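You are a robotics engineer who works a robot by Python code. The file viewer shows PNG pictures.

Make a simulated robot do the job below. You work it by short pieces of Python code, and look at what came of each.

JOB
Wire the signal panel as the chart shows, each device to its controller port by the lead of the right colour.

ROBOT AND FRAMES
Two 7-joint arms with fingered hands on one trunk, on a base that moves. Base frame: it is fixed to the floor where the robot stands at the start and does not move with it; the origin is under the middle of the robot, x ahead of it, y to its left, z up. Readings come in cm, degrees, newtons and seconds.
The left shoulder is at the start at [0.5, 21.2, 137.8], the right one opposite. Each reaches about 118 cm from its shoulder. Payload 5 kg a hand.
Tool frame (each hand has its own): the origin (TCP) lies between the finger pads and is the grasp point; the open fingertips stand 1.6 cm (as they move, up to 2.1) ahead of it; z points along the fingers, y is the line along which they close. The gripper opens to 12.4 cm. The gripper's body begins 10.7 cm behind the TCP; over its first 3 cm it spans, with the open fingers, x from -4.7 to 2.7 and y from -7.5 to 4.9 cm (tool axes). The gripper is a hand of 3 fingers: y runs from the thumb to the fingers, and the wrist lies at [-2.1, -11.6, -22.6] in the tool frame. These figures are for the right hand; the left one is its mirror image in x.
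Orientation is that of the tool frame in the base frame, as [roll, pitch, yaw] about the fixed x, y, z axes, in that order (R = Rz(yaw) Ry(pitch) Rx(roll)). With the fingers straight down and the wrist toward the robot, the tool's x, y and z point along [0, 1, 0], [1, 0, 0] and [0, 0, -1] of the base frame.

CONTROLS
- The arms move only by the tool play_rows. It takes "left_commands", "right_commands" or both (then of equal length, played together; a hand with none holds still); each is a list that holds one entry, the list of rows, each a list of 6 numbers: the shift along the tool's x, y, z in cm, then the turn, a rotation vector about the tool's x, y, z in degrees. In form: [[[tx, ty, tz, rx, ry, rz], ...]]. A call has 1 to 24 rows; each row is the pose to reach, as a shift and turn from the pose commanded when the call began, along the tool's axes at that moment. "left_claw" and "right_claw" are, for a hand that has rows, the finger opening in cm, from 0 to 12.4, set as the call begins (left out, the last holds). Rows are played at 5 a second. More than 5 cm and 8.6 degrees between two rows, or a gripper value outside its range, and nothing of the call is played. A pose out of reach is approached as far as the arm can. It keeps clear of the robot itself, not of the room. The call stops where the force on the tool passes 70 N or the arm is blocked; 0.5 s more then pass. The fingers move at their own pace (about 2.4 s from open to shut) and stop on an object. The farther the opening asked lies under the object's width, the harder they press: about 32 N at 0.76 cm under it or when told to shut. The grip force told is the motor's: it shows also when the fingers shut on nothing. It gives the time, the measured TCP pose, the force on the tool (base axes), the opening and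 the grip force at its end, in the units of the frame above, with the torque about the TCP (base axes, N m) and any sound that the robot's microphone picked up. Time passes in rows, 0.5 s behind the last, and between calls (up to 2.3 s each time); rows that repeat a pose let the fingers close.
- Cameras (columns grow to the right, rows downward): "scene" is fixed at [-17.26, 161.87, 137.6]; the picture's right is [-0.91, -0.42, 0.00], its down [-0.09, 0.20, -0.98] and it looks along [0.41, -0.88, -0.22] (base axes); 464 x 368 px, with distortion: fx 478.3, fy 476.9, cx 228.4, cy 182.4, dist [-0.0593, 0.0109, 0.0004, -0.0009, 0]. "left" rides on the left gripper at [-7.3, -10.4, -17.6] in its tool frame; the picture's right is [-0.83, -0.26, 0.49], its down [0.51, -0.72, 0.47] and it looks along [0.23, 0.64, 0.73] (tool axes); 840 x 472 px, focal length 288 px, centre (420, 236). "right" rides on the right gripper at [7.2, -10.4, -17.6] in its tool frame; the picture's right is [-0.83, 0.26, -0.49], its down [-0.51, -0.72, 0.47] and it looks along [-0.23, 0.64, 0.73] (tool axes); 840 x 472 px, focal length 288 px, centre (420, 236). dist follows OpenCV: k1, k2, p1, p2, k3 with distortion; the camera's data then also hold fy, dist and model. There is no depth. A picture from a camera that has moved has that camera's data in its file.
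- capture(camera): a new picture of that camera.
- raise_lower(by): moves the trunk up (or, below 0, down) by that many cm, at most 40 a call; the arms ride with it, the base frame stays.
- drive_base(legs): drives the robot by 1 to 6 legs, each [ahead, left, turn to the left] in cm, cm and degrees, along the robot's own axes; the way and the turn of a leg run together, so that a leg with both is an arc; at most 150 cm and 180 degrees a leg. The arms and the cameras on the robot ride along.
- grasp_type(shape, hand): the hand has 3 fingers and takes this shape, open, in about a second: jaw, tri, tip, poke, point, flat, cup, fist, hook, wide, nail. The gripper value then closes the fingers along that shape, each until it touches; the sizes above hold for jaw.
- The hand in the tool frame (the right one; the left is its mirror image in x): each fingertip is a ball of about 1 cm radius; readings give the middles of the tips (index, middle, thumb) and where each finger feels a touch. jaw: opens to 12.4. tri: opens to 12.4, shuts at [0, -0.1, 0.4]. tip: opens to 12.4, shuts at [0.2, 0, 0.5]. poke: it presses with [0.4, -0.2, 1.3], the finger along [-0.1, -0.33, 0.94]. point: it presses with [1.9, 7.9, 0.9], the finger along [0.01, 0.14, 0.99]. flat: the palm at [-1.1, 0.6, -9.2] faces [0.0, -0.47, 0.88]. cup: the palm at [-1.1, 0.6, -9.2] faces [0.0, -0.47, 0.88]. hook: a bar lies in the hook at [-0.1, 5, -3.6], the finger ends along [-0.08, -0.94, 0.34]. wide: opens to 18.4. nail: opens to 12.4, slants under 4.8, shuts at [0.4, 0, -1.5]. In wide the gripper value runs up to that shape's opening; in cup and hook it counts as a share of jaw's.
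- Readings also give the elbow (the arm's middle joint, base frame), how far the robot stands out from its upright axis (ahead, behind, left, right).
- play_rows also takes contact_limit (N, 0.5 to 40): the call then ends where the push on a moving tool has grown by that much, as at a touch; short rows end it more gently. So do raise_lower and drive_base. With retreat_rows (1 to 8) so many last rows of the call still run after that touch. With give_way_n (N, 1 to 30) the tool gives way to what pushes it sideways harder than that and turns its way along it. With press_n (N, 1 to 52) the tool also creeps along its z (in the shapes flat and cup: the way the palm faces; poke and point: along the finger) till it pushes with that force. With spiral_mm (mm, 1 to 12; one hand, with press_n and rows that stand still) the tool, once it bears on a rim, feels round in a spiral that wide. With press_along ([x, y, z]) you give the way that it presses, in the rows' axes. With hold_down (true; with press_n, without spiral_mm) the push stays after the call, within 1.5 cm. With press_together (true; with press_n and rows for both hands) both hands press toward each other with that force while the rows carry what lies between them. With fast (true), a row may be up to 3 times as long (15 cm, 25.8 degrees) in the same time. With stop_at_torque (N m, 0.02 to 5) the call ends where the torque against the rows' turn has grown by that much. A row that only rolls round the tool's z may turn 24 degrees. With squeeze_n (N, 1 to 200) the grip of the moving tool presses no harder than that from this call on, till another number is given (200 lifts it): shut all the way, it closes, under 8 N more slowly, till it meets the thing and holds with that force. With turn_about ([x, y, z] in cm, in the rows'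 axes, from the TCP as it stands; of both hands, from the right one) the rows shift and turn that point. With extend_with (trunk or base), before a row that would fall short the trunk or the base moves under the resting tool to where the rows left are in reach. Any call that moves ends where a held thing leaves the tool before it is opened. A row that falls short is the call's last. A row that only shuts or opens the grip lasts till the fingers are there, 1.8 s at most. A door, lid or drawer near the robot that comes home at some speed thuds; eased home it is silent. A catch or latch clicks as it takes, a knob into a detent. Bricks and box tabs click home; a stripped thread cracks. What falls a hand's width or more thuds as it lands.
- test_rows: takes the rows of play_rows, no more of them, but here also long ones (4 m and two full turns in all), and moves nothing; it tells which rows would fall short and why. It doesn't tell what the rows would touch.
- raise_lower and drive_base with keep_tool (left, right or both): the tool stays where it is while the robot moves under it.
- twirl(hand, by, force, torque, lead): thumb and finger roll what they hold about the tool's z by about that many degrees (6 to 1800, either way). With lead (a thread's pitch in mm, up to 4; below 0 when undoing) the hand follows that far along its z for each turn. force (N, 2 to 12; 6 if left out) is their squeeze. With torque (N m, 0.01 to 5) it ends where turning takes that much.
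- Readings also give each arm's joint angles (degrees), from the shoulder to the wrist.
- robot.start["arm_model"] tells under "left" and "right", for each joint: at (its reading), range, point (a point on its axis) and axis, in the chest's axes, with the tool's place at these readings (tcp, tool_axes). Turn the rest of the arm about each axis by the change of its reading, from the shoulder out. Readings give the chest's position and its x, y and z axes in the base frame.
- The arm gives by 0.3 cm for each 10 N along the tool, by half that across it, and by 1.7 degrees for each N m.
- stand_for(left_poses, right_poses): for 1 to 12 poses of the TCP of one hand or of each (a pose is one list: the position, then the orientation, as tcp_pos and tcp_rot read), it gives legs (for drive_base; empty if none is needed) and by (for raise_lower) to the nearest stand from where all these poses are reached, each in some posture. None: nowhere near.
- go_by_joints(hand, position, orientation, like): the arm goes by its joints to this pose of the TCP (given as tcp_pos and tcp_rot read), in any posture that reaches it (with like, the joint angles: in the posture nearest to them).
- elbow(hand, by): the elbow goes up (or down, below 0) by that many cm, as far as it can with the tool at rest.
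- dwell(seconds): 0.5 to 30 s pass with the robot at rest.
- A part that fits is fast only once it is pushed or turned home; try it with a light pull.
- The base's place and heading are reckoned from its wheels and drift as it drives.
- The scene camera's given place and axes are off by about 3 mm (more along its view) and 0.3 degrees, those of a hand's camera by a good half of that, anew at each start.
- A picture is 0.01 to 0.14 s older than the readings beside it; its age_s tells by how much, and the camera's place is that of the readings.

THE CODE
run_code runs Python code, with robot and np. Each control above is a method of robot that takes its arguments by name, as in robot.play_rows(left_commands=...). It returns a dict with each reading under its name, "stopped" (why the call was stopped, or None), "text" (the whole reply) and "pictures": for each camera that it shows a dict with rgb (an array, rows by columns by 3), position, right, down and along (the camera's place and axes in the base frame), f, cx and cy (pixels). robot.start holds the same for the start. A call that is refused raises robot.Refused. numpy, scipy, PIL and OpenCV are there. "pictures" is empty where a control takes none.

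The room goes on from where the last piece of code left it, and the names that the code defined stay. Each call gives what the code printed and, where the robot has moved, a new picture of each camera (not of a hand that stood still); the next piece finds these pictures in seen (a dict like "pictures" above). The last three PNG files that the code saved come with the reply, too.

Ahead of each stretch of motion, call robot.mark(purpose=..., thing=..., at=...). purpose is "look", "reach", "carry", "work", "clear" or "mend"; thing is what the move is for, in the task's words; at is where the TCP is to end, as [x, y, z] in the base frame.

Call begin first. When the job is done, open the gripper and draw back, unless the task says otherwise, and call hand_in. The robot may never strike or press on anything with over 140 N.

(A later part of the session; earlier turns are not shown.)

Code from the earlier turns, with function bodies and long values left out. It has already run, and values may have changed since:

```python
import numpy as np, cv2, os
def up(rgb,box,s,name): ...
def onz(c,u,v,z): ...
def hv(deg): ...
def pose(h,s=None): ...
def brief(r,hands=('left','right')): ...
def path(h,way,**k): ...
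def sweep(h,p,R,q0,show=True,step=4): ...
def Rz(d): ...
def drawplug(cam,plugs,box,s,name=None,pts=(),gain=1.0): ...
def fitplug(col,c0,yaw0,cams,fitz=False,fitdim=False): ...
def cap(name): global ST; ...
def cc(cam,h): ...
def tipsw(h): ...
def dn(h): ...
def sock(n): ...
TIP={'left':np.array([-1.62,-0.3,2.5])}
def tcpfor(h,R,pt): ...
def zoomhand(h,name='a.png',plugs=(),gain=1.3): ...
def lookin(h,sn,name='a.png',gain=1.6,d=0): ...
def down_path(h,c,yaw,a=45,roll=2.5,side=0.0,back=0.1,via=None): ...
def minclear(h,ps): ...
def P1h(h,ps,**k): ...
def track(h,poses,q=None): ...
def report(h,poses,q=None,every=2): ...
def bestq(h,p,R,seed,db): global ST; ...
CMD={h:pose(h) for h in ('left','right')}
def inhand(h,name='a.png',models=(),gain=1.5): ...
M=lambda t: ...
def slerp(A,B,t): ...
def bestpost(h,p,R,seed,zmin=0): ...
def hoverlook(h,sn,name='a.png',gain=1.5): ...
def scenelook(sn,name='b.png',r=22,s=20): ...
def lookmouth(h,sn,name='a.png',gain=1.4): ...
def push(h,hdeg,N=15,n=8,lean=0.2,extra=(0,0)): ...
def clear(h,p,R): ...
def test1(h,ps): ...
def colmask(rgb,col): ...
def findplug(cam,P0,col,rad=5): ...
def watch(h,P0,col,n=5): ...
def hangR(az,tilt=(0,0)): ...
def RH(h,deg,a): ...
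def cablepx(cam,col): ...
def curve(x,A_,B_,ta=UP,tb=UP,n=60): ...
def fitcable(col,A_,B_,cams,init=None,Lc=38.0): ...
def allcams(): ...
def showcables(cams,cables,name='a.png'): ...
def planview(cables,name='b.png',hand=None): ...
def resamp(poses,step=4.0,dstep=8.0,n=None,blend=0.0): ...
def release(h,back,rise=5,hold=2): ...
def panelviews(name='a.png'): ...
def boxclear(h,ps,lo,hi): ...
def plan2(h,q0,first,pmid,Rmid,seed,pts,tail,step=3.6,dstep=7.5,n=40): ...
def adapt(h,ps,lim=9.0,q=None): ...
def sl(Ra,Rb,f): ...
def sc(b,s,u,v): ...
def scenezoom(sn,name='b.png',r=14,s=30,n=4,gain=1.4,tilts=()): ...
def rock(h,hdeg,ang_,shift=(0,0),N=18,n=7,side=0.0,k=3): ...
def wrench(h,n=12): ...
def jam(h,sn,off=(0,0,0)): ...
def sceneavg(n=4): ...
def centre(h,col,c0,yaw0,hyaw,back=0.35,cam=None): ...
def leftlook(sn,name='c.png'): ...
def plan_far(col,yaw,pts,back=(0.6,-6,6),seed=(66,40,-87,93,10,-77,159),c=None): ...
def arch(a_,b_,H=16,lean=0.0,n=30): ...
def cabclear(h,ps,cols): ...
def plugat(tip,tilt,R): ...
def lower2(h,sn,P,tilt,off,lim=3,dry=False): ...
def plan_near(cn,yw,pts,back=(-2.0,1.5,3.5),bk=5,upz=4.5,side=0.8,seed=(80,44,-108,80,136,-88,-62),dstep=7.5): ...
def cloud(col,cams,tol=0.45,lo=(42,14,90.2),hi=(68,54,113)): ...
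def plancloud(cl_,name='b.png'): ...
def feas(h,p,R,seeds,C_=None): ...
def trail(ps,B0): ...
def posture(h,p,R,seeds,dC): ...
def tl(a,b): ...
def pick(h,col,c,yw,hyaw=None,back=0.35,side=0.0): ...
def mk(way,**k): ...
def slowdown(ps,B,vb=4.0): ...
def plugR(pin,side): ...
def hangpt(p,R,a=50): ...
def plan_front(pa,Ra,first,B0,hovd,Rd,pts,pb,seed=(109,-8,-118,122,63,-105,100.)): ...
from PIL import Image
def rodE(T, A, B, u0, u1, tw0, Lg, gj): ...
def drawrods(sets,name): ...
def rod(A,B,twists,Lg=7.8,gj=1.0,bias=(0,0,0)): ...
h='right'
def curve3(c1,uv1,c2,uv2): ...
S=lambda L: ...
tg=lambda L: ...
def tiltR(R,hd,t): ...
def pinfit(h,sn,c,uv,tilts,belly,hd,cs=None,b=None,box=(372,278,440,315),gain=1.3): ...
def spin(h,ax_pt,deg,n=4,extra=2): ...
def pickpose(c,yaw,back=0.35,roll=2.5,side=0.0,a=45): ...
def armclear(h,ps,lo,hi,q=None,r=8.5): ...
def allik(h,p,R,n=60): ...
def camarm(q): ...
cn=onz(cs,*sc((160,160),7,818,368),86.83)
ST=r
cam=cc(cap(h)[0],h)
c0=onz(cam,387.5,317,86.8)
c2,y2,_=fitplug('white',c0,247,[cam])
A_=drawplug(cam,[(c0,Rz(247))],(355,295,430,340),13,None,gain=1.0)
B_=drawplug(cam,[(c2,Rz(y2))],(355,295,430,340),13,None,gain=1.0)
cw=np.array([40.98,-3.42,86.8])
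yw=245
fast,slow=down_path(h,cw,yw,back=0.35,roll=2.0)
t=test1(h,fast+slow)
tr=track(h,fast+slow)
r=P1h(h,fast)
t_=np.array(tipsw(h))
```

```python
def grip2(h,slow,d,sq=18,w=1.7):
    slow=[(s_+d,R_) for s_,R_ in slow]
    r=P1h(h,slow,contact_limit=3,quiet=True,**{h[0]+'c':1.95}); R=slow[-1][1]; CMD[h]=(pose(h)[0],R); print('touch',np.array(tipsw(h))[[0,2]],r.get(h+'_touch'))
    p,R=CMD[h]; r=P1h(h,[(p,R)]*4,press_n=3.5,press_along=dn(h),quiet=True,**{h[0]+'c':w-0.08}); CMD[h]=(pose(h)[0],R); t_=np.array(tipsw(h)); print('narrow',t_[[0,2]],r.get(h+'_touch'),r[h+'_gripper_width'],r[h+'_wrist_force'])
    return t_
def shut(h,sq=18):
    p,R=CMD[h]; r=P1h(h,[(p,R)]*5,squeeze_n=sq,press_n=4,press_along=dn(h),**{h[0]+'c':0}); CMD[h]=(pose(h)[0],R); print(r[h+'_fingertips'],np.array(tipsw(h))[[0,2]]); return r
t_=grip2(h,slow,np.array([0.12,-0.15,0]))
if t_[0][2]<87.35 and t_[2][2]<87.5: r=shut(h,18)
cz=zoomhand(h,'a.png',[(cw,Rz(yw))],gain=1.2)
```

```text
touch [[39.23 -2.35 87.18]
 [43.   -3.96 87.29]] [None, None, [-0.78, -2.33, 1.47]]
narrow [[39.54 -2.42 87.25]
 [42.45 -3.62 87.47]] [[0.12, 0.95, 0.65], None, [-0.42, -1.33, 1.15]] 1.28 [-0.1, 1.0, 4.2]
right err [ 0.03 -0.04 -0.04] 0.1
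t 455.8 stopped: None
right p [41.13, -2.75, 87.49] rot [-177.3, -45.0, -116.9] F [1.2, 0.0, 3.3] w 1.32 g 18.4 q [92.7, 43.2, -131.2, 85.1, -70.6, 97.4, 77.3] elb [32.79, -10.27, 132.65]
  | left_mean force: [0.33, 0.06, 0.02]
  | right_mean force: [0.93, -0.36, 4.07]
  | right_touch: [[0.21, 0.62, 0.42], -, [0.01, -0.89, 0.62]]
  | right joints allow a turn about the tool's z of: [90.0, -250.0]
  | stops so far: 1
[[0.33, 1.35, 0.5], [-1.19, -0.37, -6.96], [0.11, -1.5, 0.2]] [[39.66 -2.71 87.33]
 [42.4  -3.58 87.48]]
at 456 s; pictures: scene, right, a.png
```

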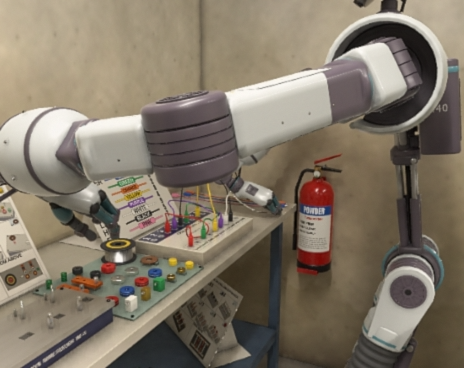

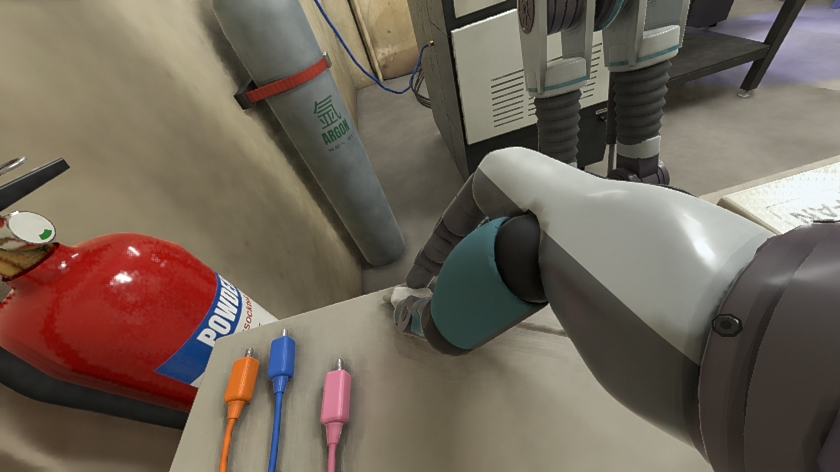

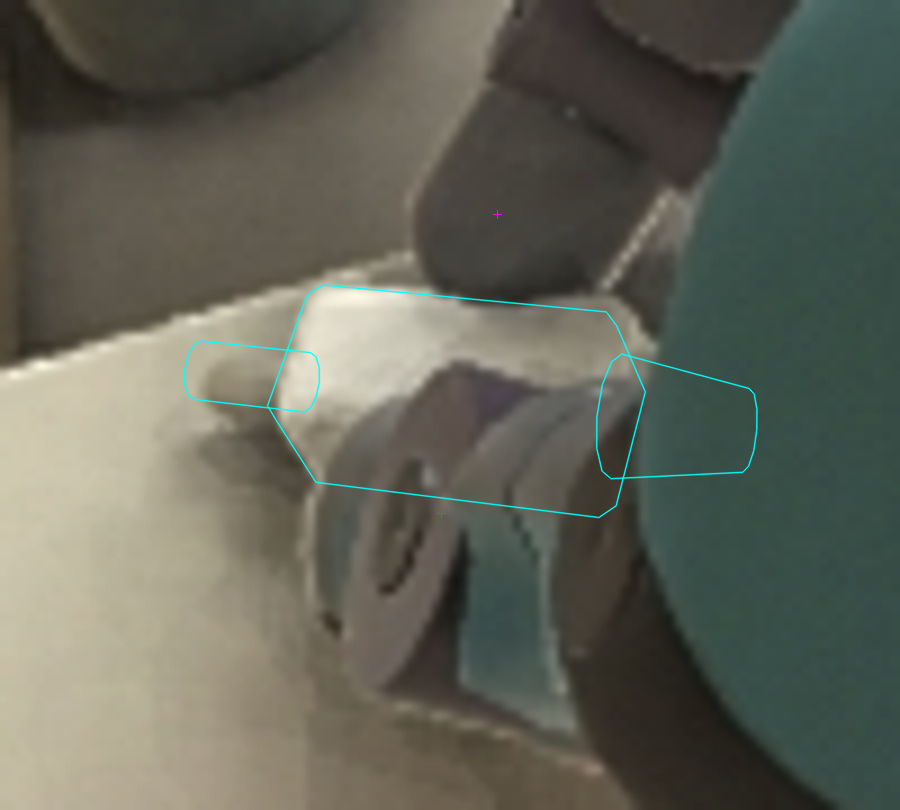

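```python
p,R=CMD[h]; TIP[h]=np.array([1.65,-0.65,2.65])
Rc=tiltR(RH(h,268,45),268,7); hov=tcpfor(h,Rc,sock('c9')+[0,-0.3,1.7]); print(hov)
way=[(p+[0.5,0.3,3.5],R),(np.array([47,2,100.]),sl(R,Rc,0.3)),(np.array([55,8,107.]),sl(R,Rc,0.7)),(np.array([59.5,14.5,103.]),sl(R,Rc,0.95)),(hov+[0,-1.2,2],Rc),(hov,Rc)]
ps=adapt(h,path(h,way,step=3.6,dstep=7.5,blend=2.5),11); tr=report(h,ps); print(len(ps),test1(h,ps[:24]))
for c_ in ('black','yellow'): print(c_,cabclear(h,ps,[c_]))
```

```text
[59.83 18.94 94.79]
0 ok [41. -3. 89.] [  94.   44. -131.   86.  -70.   99.   78.] dq 2 E [ 32. -11. 134.] W [ 59.   9. 104.]
2 ok [44. -0. 95.] [  99.   48. -127.   90.  -67.  100.   70.] dq 5 E [ 30. -13. 137.] W [ 61.   8. 112.]
4 ok [ 47.   2. 100.] [ 102.   51. -121.   90.  -61.  101.   59.] dq 5 E [ 29. -15. 139.] W [ 62.   6. 119.]
6 ok [ 50.   4. 103.] [ 102.   52. -116.   87.  -55.  102.   48.] dq 6 E [ 28. -15. 139.] W [ 65.   4. 124.]
8 ok [ 53.   7. 106.] [ 101.   52. -111.   82.  -49.  103.   36.] dq 6 E [ 28. -15. 139.] W [ 67.   2. 126.]
10 ok [ 57.  10. 106.] [  97.   50. -107.   75.  -42.  103.   24.] dq 6 E [ 30. -14. 137.] W [ 70.   1. 125.]
12 ok [ 59.  15. 103.] [  90.   45. -103.   67.  -37.  102.   11.] dq 7 E [ 32. -11. 133.] W [ 72.   1. 120.]
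14 ok [60. 18. 96.] [  85.   41. -103.   62.  -36.  100.    4.] dq 3 E [ 34.  -8. 129.] W [ 73.   3. 112.]
15 ok [60. 19. 95.] [  83.   40. -103.   61.  -36.   99.    3.] dq 1 E [ 34.  -7. 128.] W [ 73.   4. 111.]
{'chart': (9.5, 22, 15), 'wall': (14.5, 22, 15), 'panel': (3.0, 0, 15), 'table': (1.7, 6, 0)}
16 every row is in reach
black [13.6, 14.5, 14.8, 15.2, 15.9, 16.7, 16.5, 16.1, 16.0, 15.6, 14.1, 12.7, 11.2, 9.6, 8.3, 7.7]
yellow [10.5, 11.6, 13.5, 15.9, 17.2, 18.4, 18.6, 18.8, 17.3, 15.8, 13.4, 11.0, 8.5, 6.4, 4.7, 3.8]
at 456 s; pictures: scene
```

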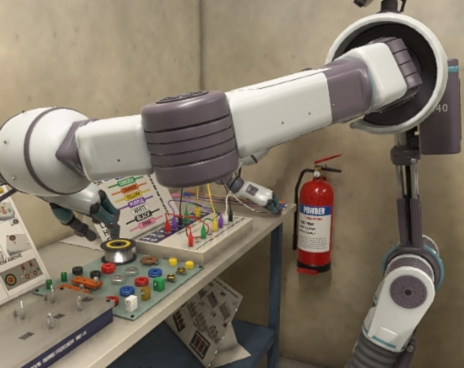

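```python
robot.mark(purpose='carry',thing='white lead plug to controller port 9',at=[float(x) for x in hov-[0,0,2.7]])
r=P1h(h,[(p+[0,0,0.5],R)]+ps+[ps[-1]]); print(r['right_fingertips'],r.get('right_touch'))
cam,c=hoverlook(h,'c9',gain=1.1); cs,b=scenezoom('c9',gain=1.3); up(cs['rgb'],(160,170,270,255),9,'c.png')
```

```text
right err [-0.08  0.03 -0.3 ] 0.29
t 460.2 stopped: None
right p [59.75, 18.97, 94.49] rot [169.9, 44.5, -98.9] F [0.1, 0.2, 0.8] w 1.01 g 7.9 q [82.9, 39.8, -102.1, 60.7, -36.6, 99.4, 3.1] elb [33.89, -7.56, 127.77]
  | right_touch: [[0.19, 0.75, 0.52], -, [0.1, -0.63, 0.43]]
  | right joints allow a turn about the tool's z of: [190.0, -170.0]
  | stops so far: 1
[[0.34, 1.47, 0.5], [-1.18, -0.27, -7.08], [0.02, -1.39, 0.37]] [[0.19, 0.75, 0.52], None, [0.1, -0.63, 0.43]]
reloc [('d9', [-0.19, -0.17])] [ 0.12  0.16 -0.01  0.02 -0.02 -0.08] 0.06280512357369616
at 460 s; pictures: scene, right, a.png, b.png, c.png
```

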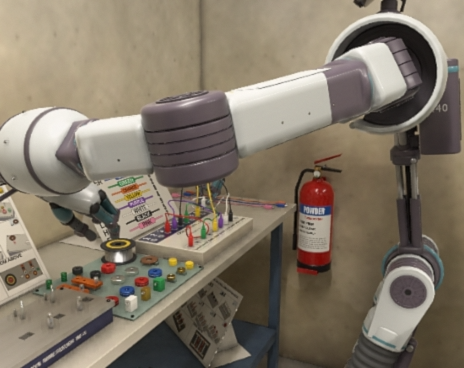

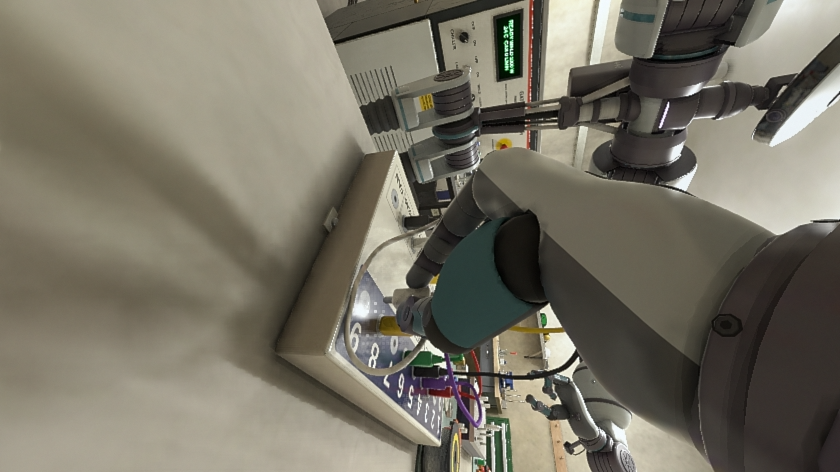

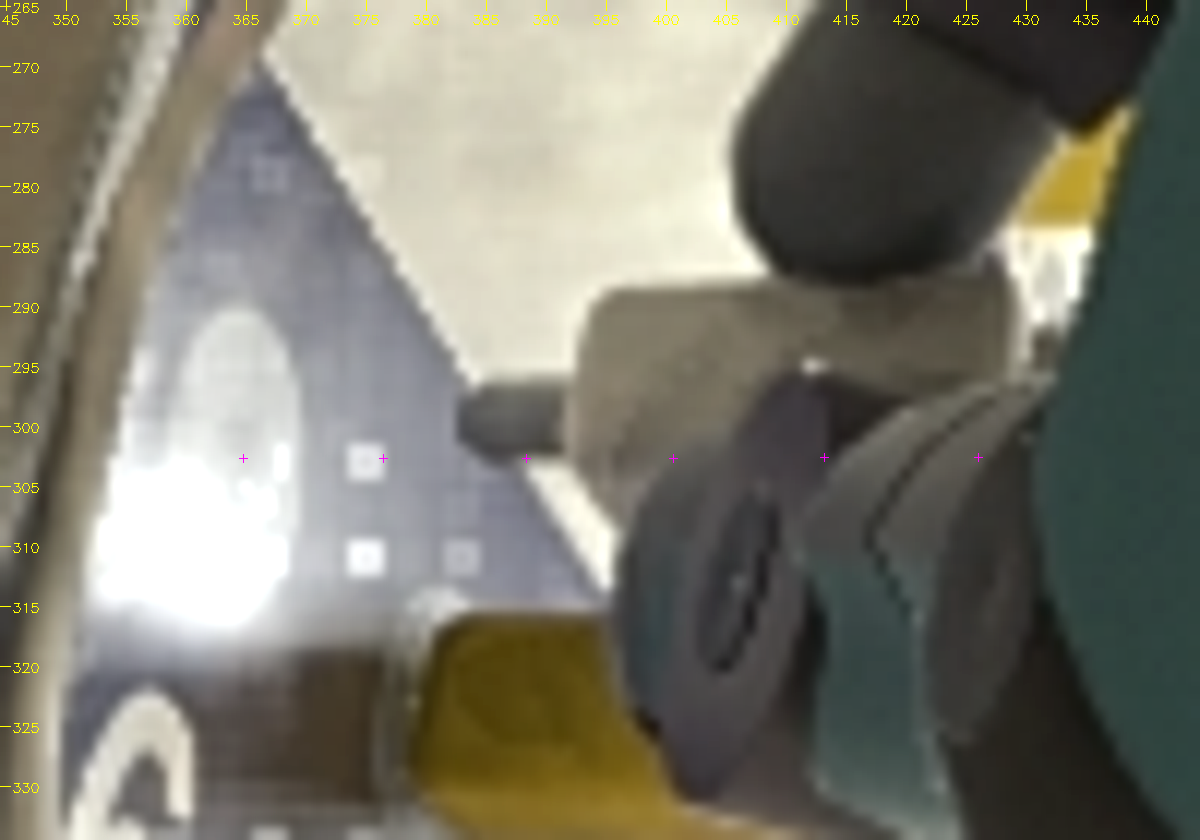

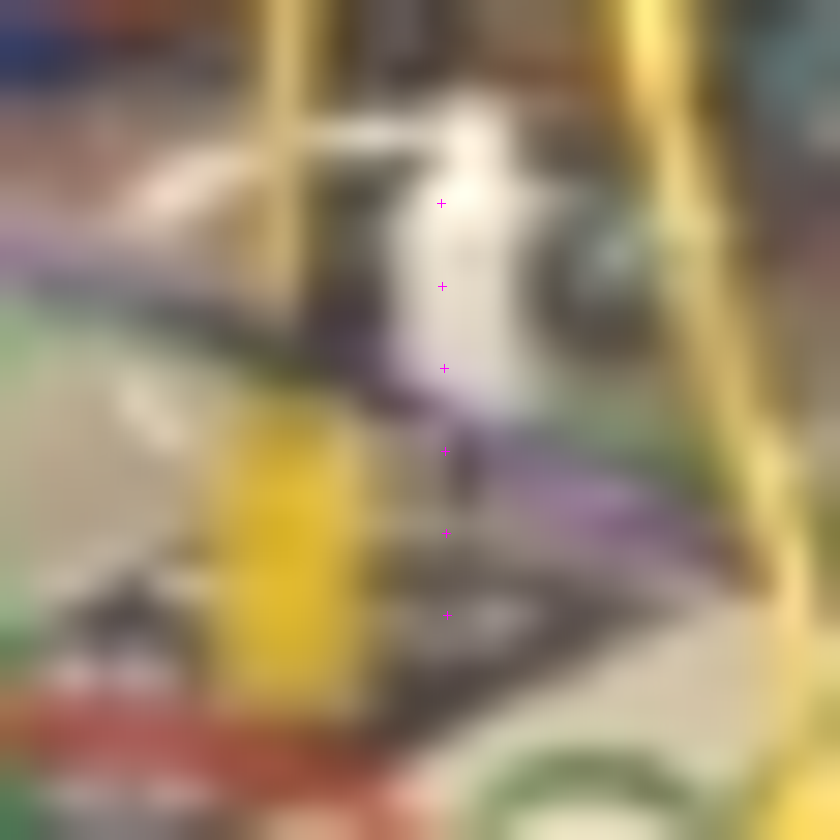

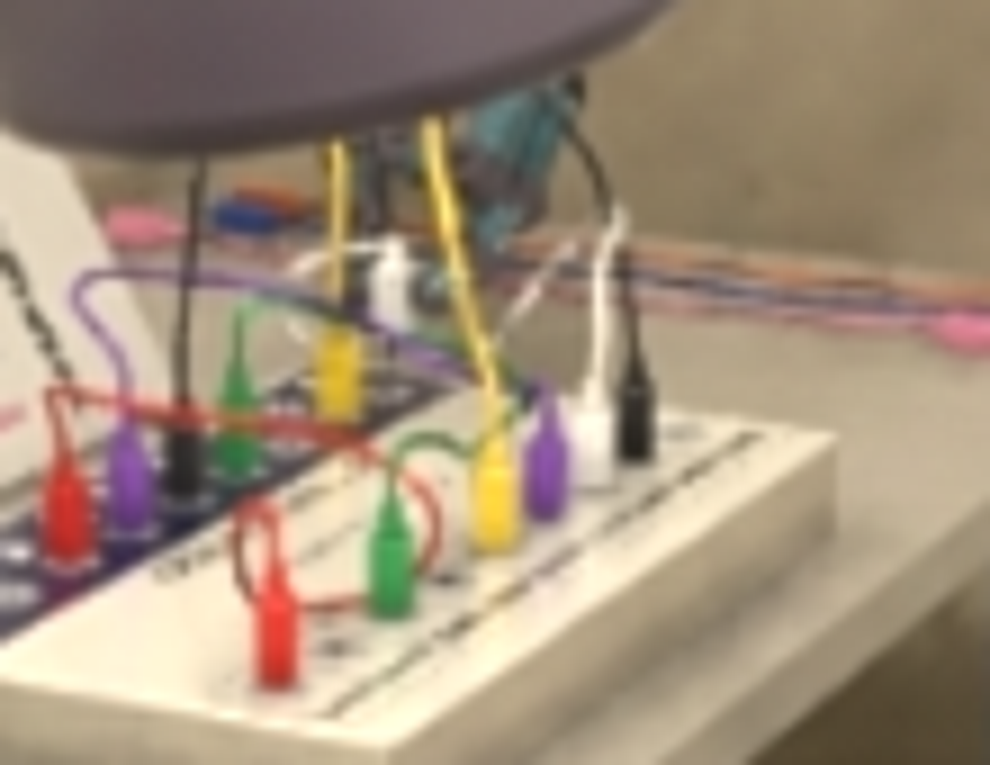

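```python
o_,off=pinfit(h,'c9',c,(383.0,299.6),[(-2.5,-1),(-4,2),(-1,-4)],[0.5,0.5,0.5],268,cs,b,box=(360,280,440,318))
```

```text
(-2.5, -1) 0.5 pin [-0.22 -0.09  1.53] len 2.52 miss [-0. -0. -0.]
(-4, 2) 0.5 pin [-0.15 -0.21  1.59] len 2.47 miss [0.01 0.   0.  ]
(-1, -4) 0.5 pin [-0.3   0.04  1.47] len 2.59 miss [-0.01 -0.01 -0.  ]
mid [-0.35 -0.63  4.05] off [ 0.12  0.16 -0.01]
at 460 s; pictures: a.png, b.png
```

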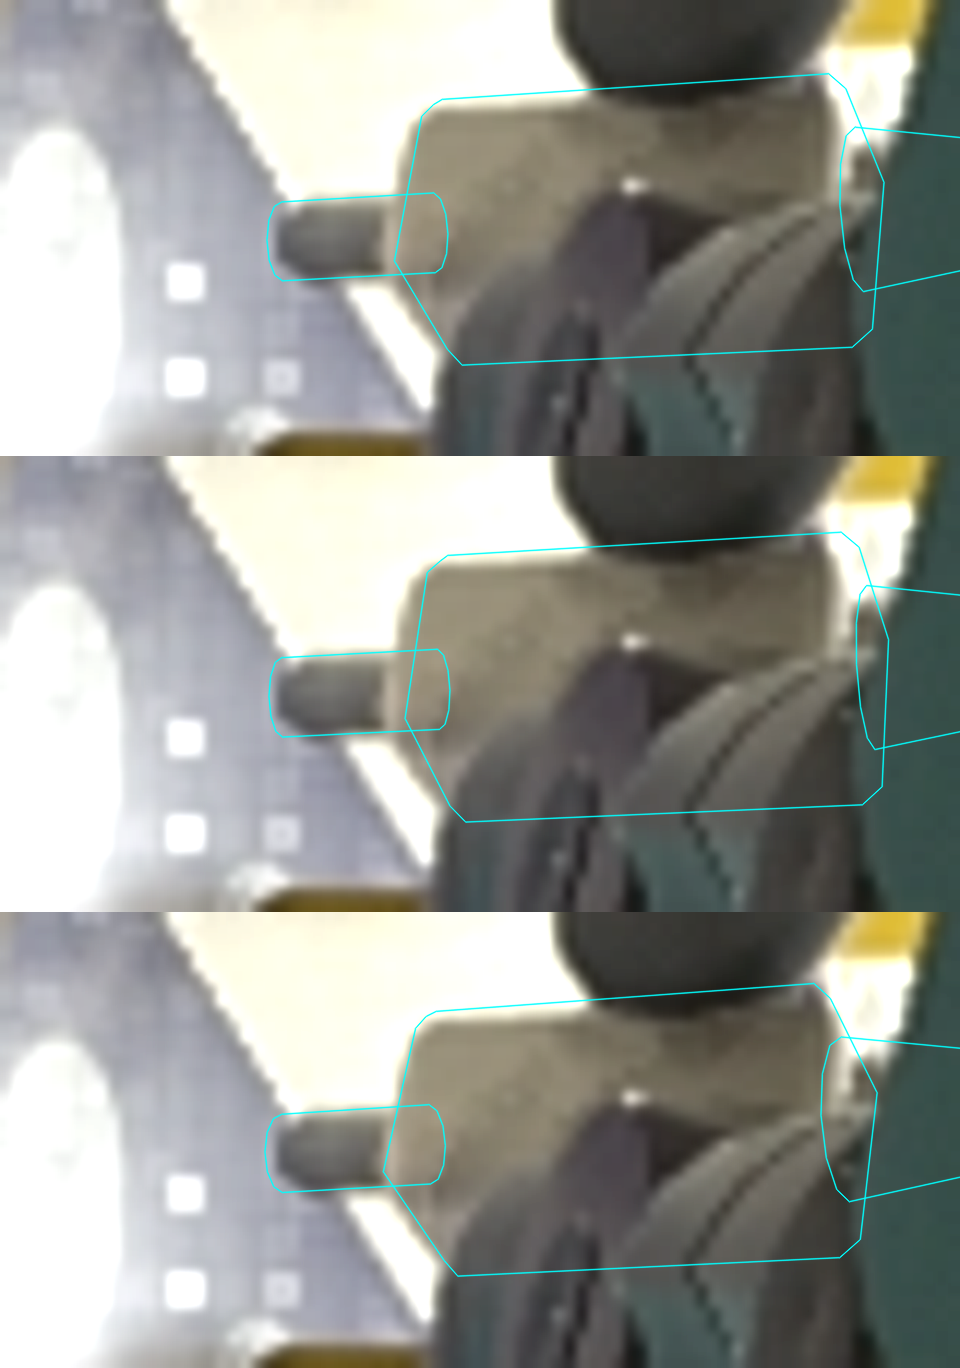

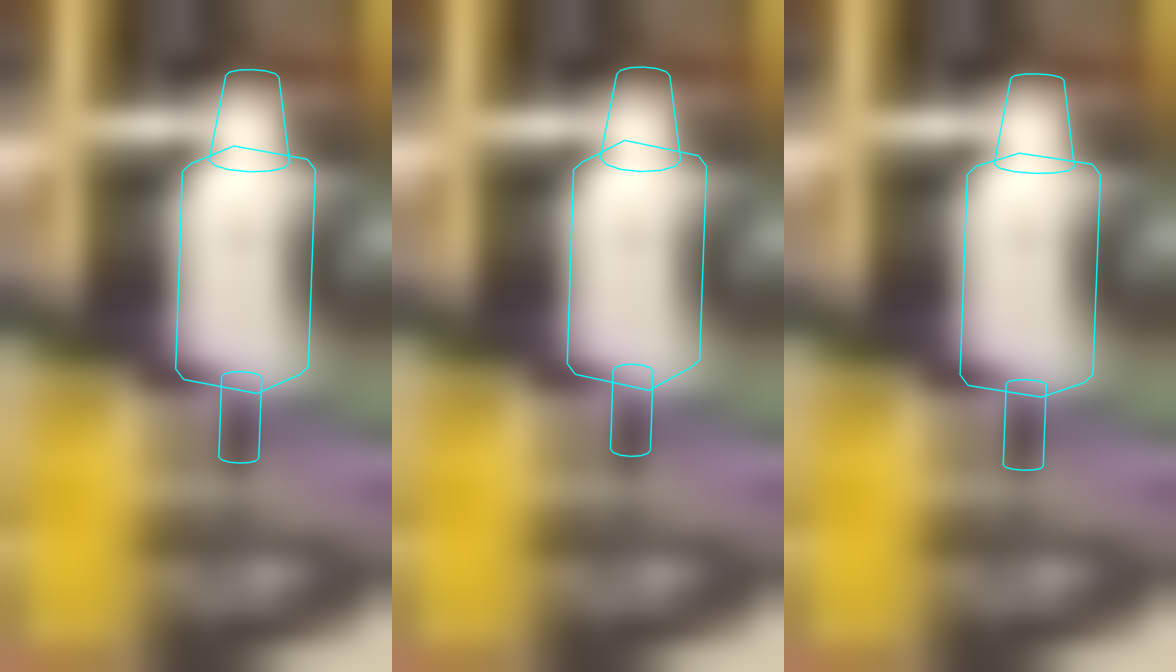

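```python
robot.mark(purpose='work',thing='white lead plug into controller port 9',at=[60.1,19.1,92.0])
r=lower2(h,'c9',np.array([-0.29,0.05,1.44]),(-3.2,-3.0),off,lim=4)
lookin(h,'c9',d=0.6,gain=1.1); scenezoom('c9',gain=1.3); jam(h,'c9',off); print(r['right_fingertips'])
```

```text
[ 1.53 -0.32  2.75] every row is in reach {'chart': (7.0, 22, 7), 'wall': (13.2, 22, 0), 'panel': (0.1, 0, 7), 'table': (4.1, 0, 7)}
right err [-0.05 -0.05  0.67] 0.25
t 462.4 stopped: stopped in row 8 (right hand): the force on the tool changed by as much as was asked; the commanded pose now lies on the row's line, as far along as the tool got
right p [60.16, 19.03, 92.75] rot [166.4, 41.2, -101.4] F [0.0, 0.6, -0.9] w 0.95 g 14.4 q [82.1, 36.6, -103.0, 55.7, -36.9, 102.0, 4.7] elb [35.0, -5.28, 126.61]
  | right_touch: [[0.32, 0.78, 0.34], -, [0.04, -0.55, 0.31]]
  | right joints allow a turn about the tool's z of: [180.0, -180.0]
  | stops so far: 1
  | stopped in row 8 (right hand): the force on the tool changed by as much as was asked; the commanded pose now lies on the row's line, as far along as the tool got
depth 0.33434958652834723
F [ 0.   0.6 -0.9] T [0. 1. 0.] top pressed toward (N cm): [-1.1 -1.1]
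[[0.41, 1.29, 0.44], [-1.18, -0.27, -7.08], [-0.16, -1.14, 0.29]]
at 462 s; pictures: scene, right, a.png, b.png
```

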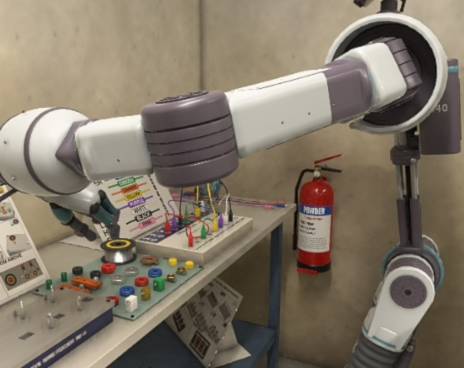

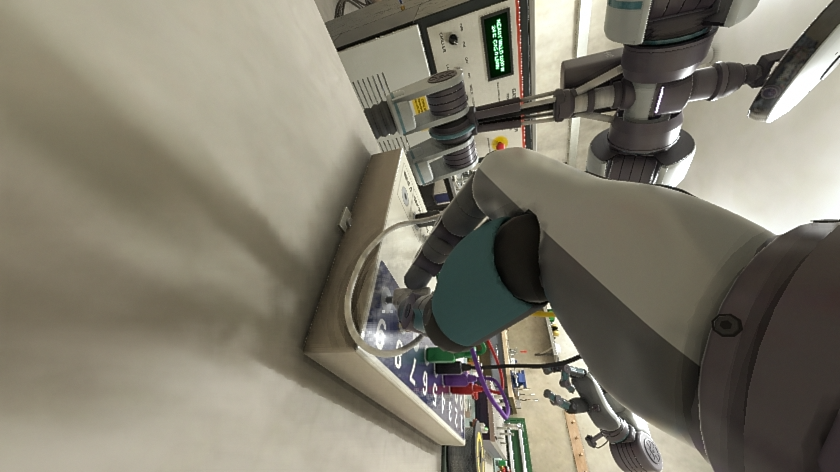

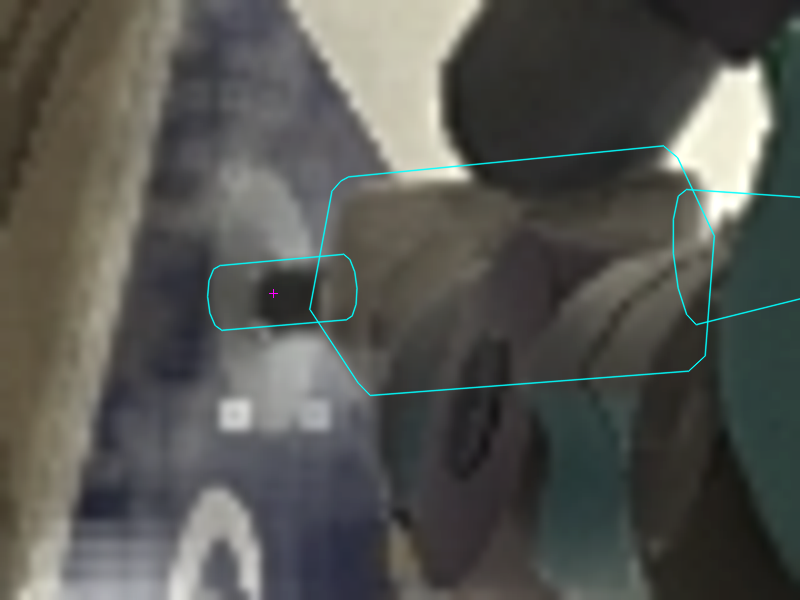

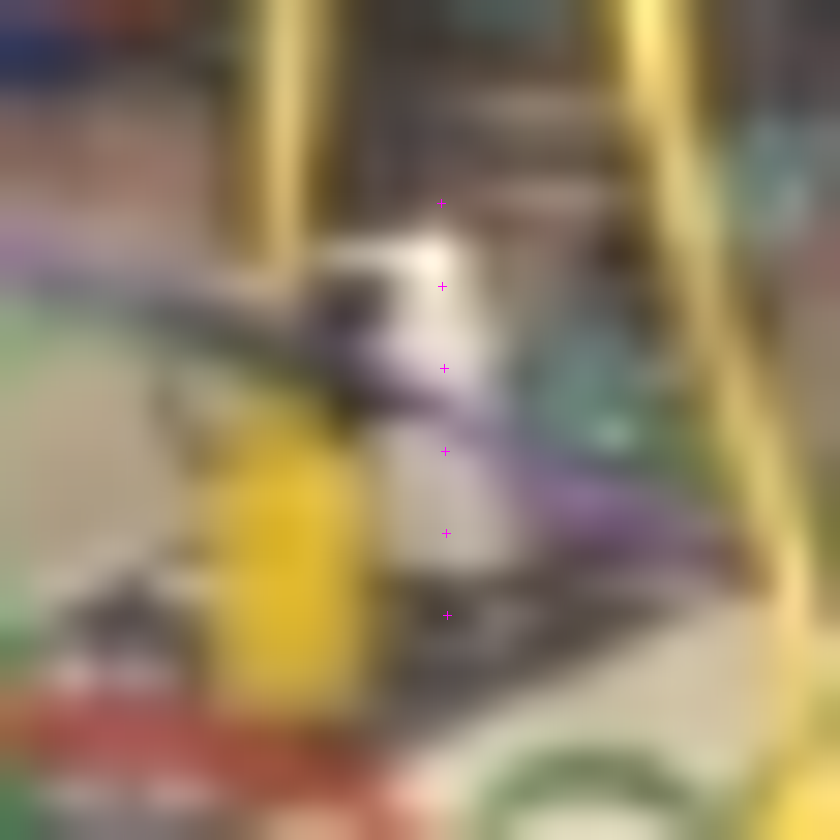

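```python
def push(h,hdeg,N=15,n=8,lean=0.2,extra=(0,0),sq=21):
    p,R=CMD[h]; d=-lean*hv(hdeg)+np.r_[extra,0]
    ps=[(p+d*f,R) for f in (0.3,0.6)]+[(p+d,R)]*(n-2)
    r=P1h(h,ps,press_n=N,press_along=dn(h),squeeze_n=sq); print('SNAP' if 'snap' in r['text'] else 'no snap',r[h+'_fingertips']); return r
r=push(h,268,N=17,lean=0.13,n=9,extra=(0.03,0))
lookin(h,'c9',d=0.0,gain=1.2); scenezoom('c9',gain=1.3); jam(h,'c9',off)
```

```text
right err [ 0.06 -0.18 -1.46] 0.54
t 464.5 stopped: None
right p [60.25, 18.98, 91.29] rot [166.1, 41.5, -101.5] F [0.5, -4.2, 15.2] w 0.74 g 20.8 q [80.8, 35.4, -102.8, 53.3, -37.3, 102.4, 3.3] elb [35.24, -4.11, 125.72]
  | left_mean force: [-0.22, 0.05, 0.09]
  | right_mean force: [-1.61, -3.17, 9.51]
  | right_touch: [[0.31, 1.04, 0.69], -, [-0.3, -0.45, 0.22]]
  | right joints allow a turn about the tool's z of: [190.0, -180.0]
  | heard: snap
  | stops so far: 1
SNAP [[0.22, 1.07, 0.33], [-1.18, -0.27, -7.08], [-0.39, -0.97, 0.05]]
F [ 0.5 -4.2 15.2] T [ 5. 14. -2.] top pressed toward (N cm): [-11.  -1.]
at 465 s; pictures: scene, right, a.png, b.png
```

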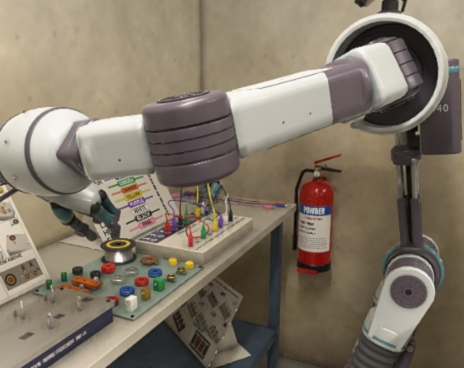

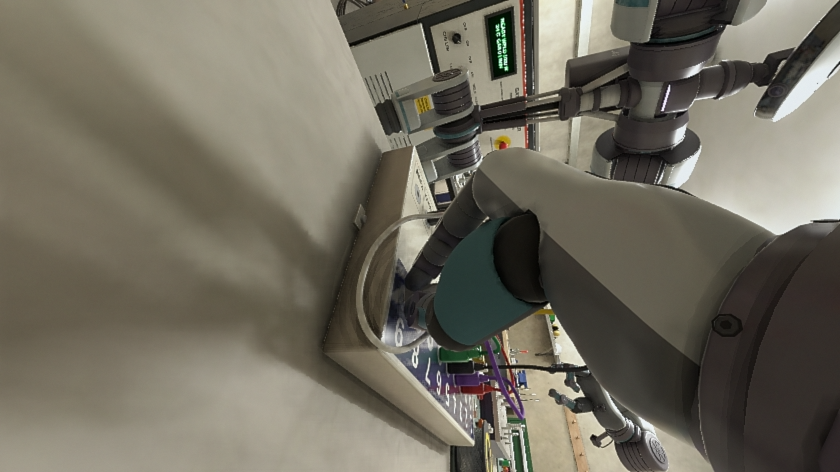

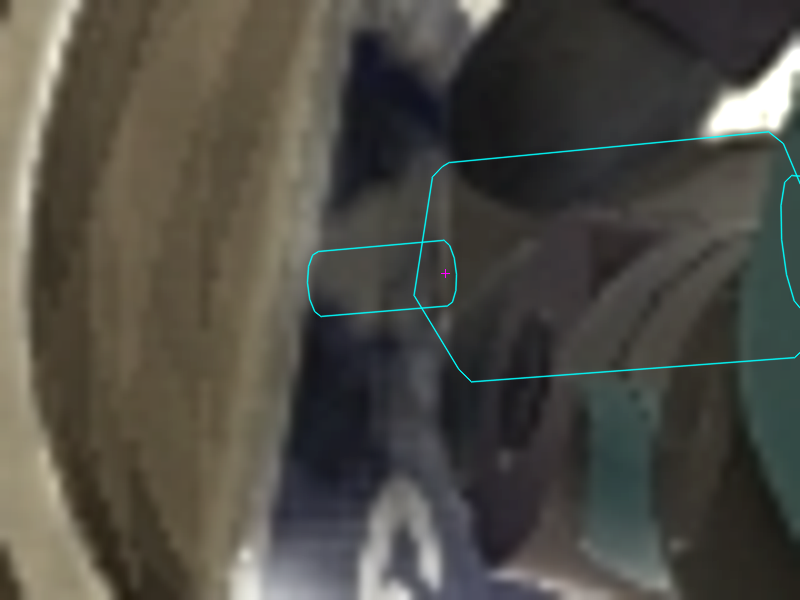

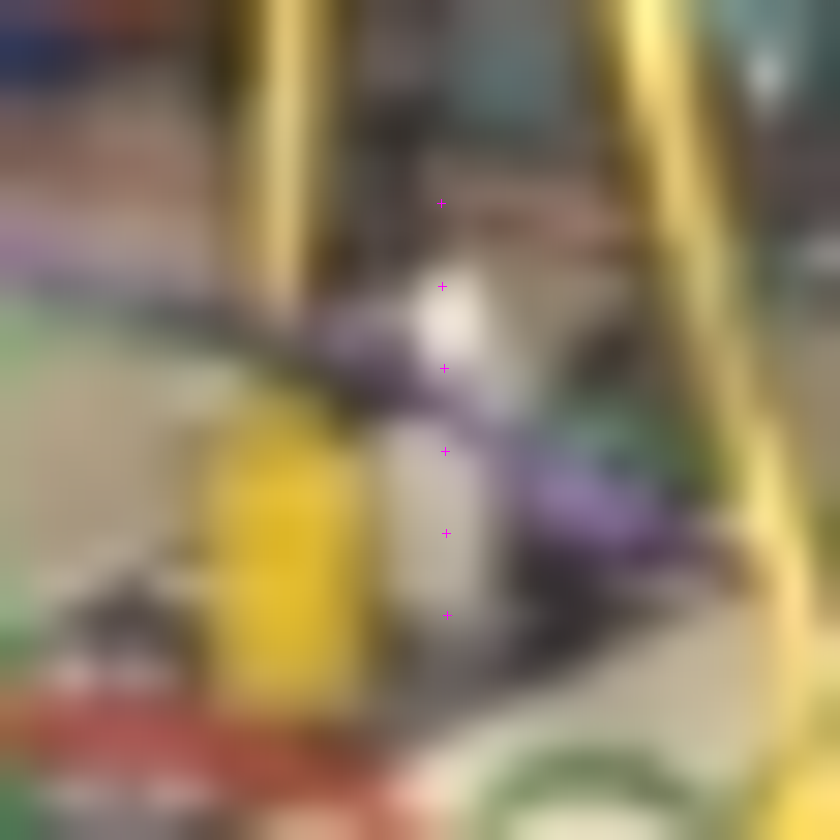

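```python
TIP[h]=np.array([1.6,-0.5,2.7])
for hd in (215,235,250,265):
    R_=tiltR(RH(h,hd,45),hd,9); P_=tcpfor(h,R_,sock('d9')+[0,0,-1]); print(hd,clear(h,P_,R_))
    for q,E in sweep(h,P_,R_,(80,45,-100,90,-30,60,10),show=False,step=5)[::3]: print('  ',np.round(q),np.round(E))
```

```text
215 {'chart': (23.7, 0), 'wall': (43.2, 0), 'panel': (0.2, 0), 'table': (4.1, 0)}
   [ 108.   62. -146.  108.    8.   34.   -4.] [ 21. -21. 140.]
   [  96.   67. -130.  108.   -9.   34.   10.] [ 17. -23. 135.]
   [  82.   70. -111.  108.  -23.   36.   21.] [ 14. -23. 132.]
   [ 65.  71. -91. 108. -33.  39.  30.] [ 12. -24. 128.]
   [ 47.  71. -70. 108. -43.  43.  37.] [  9. -23. 124.]
   [ 31.  67. -49. 108. -53.  48.  44.] [  7. -22. 120.]
   [ 17.  59. -29. 108. -64.  57.  51.] [  4. -20. 113.]
   [  9.  47. -12. 108. -76.  71.  57.] [  1. -14. 105.]
   [  8.  31.   2. 108. -87.  88.  59.] [ 0. -4. 97.]
   [ 10.  14.  15. 108. -99. 106.  58.] [ 3.  8. 92.]
235 {'chart': (23.1, 0), 'wall': (37.0, 22), 'panel': (0.2, 0), 'table': (4.1, 0)}
   [ 106.   55. -145.   98.   -3.   53.   -2.] [ 25. -17. 140.]
   [  94.   61. -126.   98.  -18.   55.   10.] [ 22. -20. 135.]
   [  79.   64. -106.   98.  -29.   58.   19.] [ 18. -21. 130.]
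   [ 63.  65. -84.  98. -39.  63.  26.] [ 16. -21. 125.]
   [ 47.  63. -62.  98. -48.  68.  32.] [ 13. -21. 120.]
   [ 32.  57. -41.  98. -58.  76.  39.] [ 10. -18. 114.]
   [ 22.  47. -21.  98. -69.  88.  44.] [  8. -13. 106.]
   [ 18.  33.  -5.  98. -81. 103.  48.] [ 7. -5. 99.]
250 {'chart': (22.3, 1), 'wall': (31.8, 22), 'panel': (0.2, 0), 'table': (4.1, 0)}
   [ 103.   50. -141.   91.  -11.   67.   -3.] [ 29. -15. 139.]
   [  91.   56. -121.   91.  -25.   70.    8.] [ 25. -18. 133.]
   [ 76.  59. -99.  91. -35.  74.  16.] [ 22. -19. 128.]
   [ 61.  59. -77.  91. -45.  80.  23.] [ 19. -19. 122.]
   [ 46.  55. -55.  91. -54.  87.  29.] [ 16. -17. 116.]
   [ 33.  48. -34.  91. -65.  97.  35.] [ 14. -14. 109.]
   [ 26.  36. -15.  91. -76. 110.  40.] [ 12.  -7. 102.]
265 {'chart': (17.8, 22), 'wall': (27.1, 22), 'panel': (0.2, 0), 'table': (4.1, 0)}
   [ 103.   43. -142.   84.  -15.   78.   -9.] [ 33. -10. 139.]
   [  92.   50. -122.   84.  -28.   82.    2.] [ 29. -14. 133.]
   [  78.   53. -100.   84.  -39.   87.   10.] [ 26. -16. 127.]
   [ 63.  53. -78.  84. -49.  94.  17.] [ 23. -16. 121.]
   [ 49.  49. -56.  84. -59. 102.  23.] [ 20. -14. 115.]
   [ 38.  41. -35.  84. -69. 113.  29.] [ 18. -10. 108.]
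at 465 s; pictures: none, as the robot has not moved
```

```python
cn=np.array([46.5,-8.9,86.8])
for yw_ in (182,190):
    g,Rg=pickpose(cn,yw_); print(yw_)
    for q,E in sweep(h,g,Rg,(92,49,-134,71,-30,88,95),show=False,step=3)[:12:3]: print('  ',np.round(q),np.round(E),np.array(camarm(q)[:2]))
hold,(p0,R0)=release(h,268,hold=3)
ps,gn,p1=plan_near(cn,184,[(58,8,101)],back=(-0.3,-1.5,6),bk=3.5,upz=4.0,side=-0.5,seed=(98,45,-145,60,-15,85,95),dstep=8.2)
ps=hold+adapt(h,ps,13); tr=report(h,ps); print(len(ps),test1(h,ps[:24]),camarm(tr[-1]['q']))
```

```text
182
   [  91.   42. -146.   48.  -18.   95.   84.] [ 33. -10. 131.] [9.6 4.5]
   [  87.   45. -133.   48.  -28.   97.   88.] [ 31. -12. 129.] [9.9 3.9]
   [  82.   48. -119.   48.  -37.   99.   92.] [ 29. -13. 127.] [10.1  3.3]
   [  76.   49. -106.   48.  -46.  102.   95.] [ 27. -14. 125.] [10.3  2.7]
190
   [  90.   41. -143.   49.  -25.   97.   81.] [ 33.  -9. 131.] [9.5 4.7]
   [  86.   44. -129.   49.  -35.   99.   86.] [ 31. -11. 129.] [9.8 4.1]
   [  81.   46. -116.   49.  -44.  102.   89.] [ 30. -12. 127.] [10.1  3.4]
   [  75.   48. -102.   49.  -53.  105.   92.] [ 28. -13. 124.] [10.3  2.8]
0 ok [60. 19. 91.] [  81.   35. -103.   53.  -37.  103.    3.] dq 0 E [ 35.  -4. 126.] W [ 74.   5. 107.]
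2 ok [60. 19. 91.] [  81.   35. -103.   53.  -37.  103.    3.] dq 0 E [ 35.  -4. 126.] W [ 74.   5. 107.]
4 ok [60. 17. 97.] [  85.   39. -103.   59.  -36.  103.   12.] dq 6 E [ 34.  -7. 129.] W [ 74.   4. 113.]
6 ok [59. 13. 99.] [  88.   43. -106.   61.  -34.  104.   27.] dq 7 E [ 33.  -9. 132.] W [ 73.  -1. 116.]
8 ok [ 58.   8. 100.] [  91.   45. -109.   60.  -33.  104.   40.] dq 6 E [ 32. -11. 133.] W [ 73.  -4. 117.]
10 ok [56.  4. 99.] [  91.   46. -113.   59.  -32.  104.   51.] dq 6 E [ 32. -12. 133.] W [ 72.  -7. 115.]
12 ok [55.  1. 97.] [  90.   46. -116.   56.  -32.  104.   62.] dq 5 E [ 31. -12. 132.] W [ 71. -10. 113.]
14 ok [53. -2. 95.] [  90.   45. -120.   52.  -32.  103.   73.] dq 5 E [ 31. -11. 132.] W [ 70. -13. 110.]
16 ok [52. -6. 93.] [  88.   45. -124.   48.  -33.  103.   83.] dq 5 E [ 32. -11. 131.] W [ 69. -16. 108.]
18 ok [50. -8. 91.] [  87.   44. -126.   45.  -33.  102.   91.] dq 2 E [ 32. -11. 130.] W [ 69. -18. 106.]
{'chart': (6.9, 22, 0), 'wall': (13.1, 22, 0), 'panel': (-0.7, 0, 0), 'table': (3.3, 0, 0)}
19 every row is in reach (np.float64(10.2), np.float64(3.0), '| sight', np.float64(10.2), np.float64(3.0))
at 465 s; pictures: scene
```

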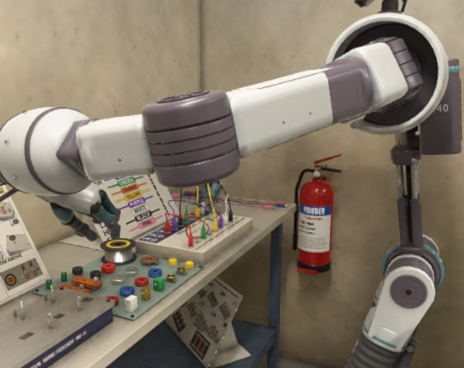

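```python
NP={}
for col,uv in (('pink',(337,395)),('blue',(282,358)),('orange',(241,381))):
    c_=onz(cz,*uv,86.9); y_=180
    for _ in range(3): c_,y_,_d=fitplug(col,c_,y_,[cz])
    NP[col]=(c_,y_); print(col,c_,y_)
drawplug(cz,[(c_,Rz(y_)) for c_,y_ in NP.values()],(200,320,380,460),6,'a.png')
```

```text
pink [46.42 -9.13 86.9 ] 176.5713547410452
blue [ 42.73 -13.5   86.9 ] 185.65363012654413
orange [ 43.55 -16.43  86.9 ] 179.83071553343459
at 465 s; pictures: a.png
```

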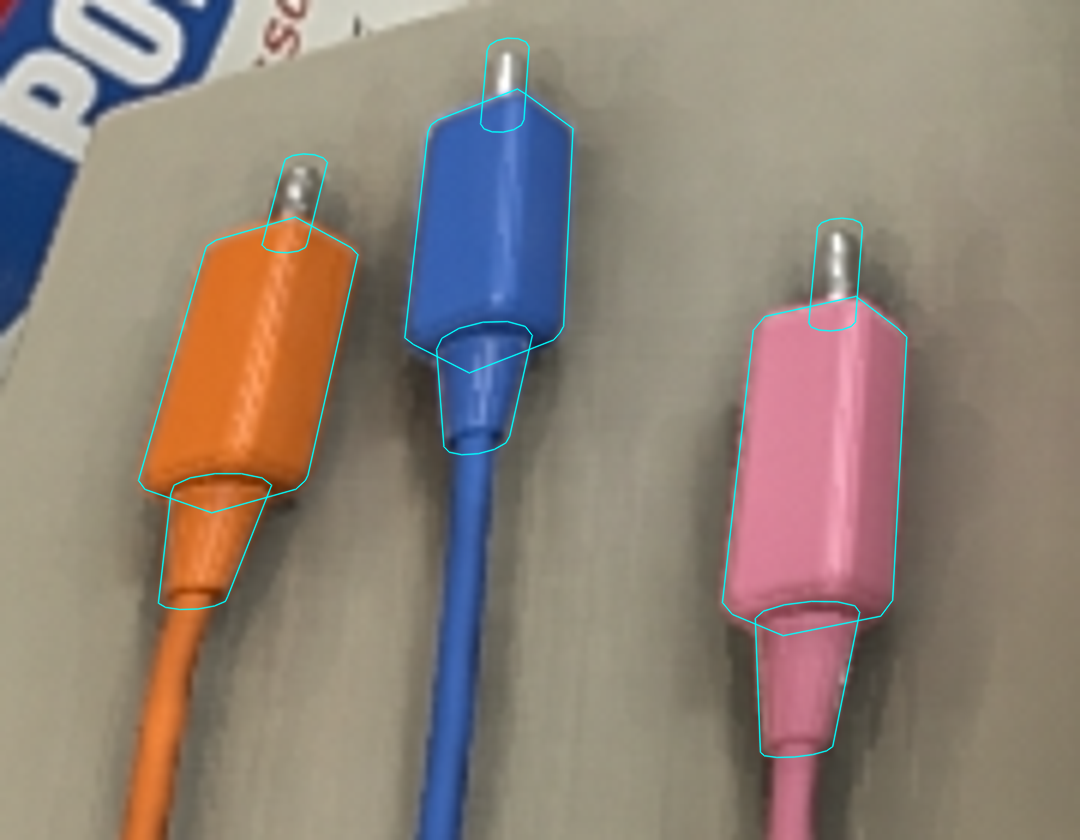

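```python
cn,yp=NP['pink']; yw=180
hold,(p0,R0)=release(h,268,hold=3)
ps,gn,p1=plan_near(cn,yw,[(58,8,101)],back=(-0.3,-1.5,6),bk=2.5,upz=3.5,side=-0.3,seed=(98,45,-145,60,-15,85,95),dstep=8.2)
ps=hold+adapt(h,ps,13); t=test1(h,ps); print(len(ps),t); assert 'every row' in t
robot.mark(purpose='clear',thing='white lead plug in controller port 9',at=[float(x) for x in p1])
r=P1h(h,ps[:6],rc=2.25,quiet=True); assert not r['stopped']
ar=cc(cap(h)[0],h); Image.fromarray(ar['rgb']).save('c.png')
robot.mark(purpose='reach',thing='near plug of the pink lead',at=[float(x) for x in gn])
r=P1h(h,ps[6:]); print(camarm(ST['right_joint angles'])); cs=sceneavg(); up(cs['rgb'],(160,160,310,250),7,'b.png')
```

```text
19 every row is in reach
right err [0.03 0.09 0.36] 0.41
t 469.6 stopped: None
right p [49.35, -8.59, 91.34] rot [-175.9, -44.9, 177.0] F [-0.1, -0.1, 0.8] w 2.03 g 0.1 q [87.0, 46.7, -125.5, 47.4, -31.8, 99.8, 93.5] elb [30.21, -12.24, 130.33]
  | right joints allow a turn about the tool's z of: [70.0, -20.0]
  | stops so far: 1
(np.float64(10.2), np.float64(3.0), '| sight', np.float64(10.2), np.float64(3.0))
at 470 s; pictures: scene, right, c.png, b.png
```

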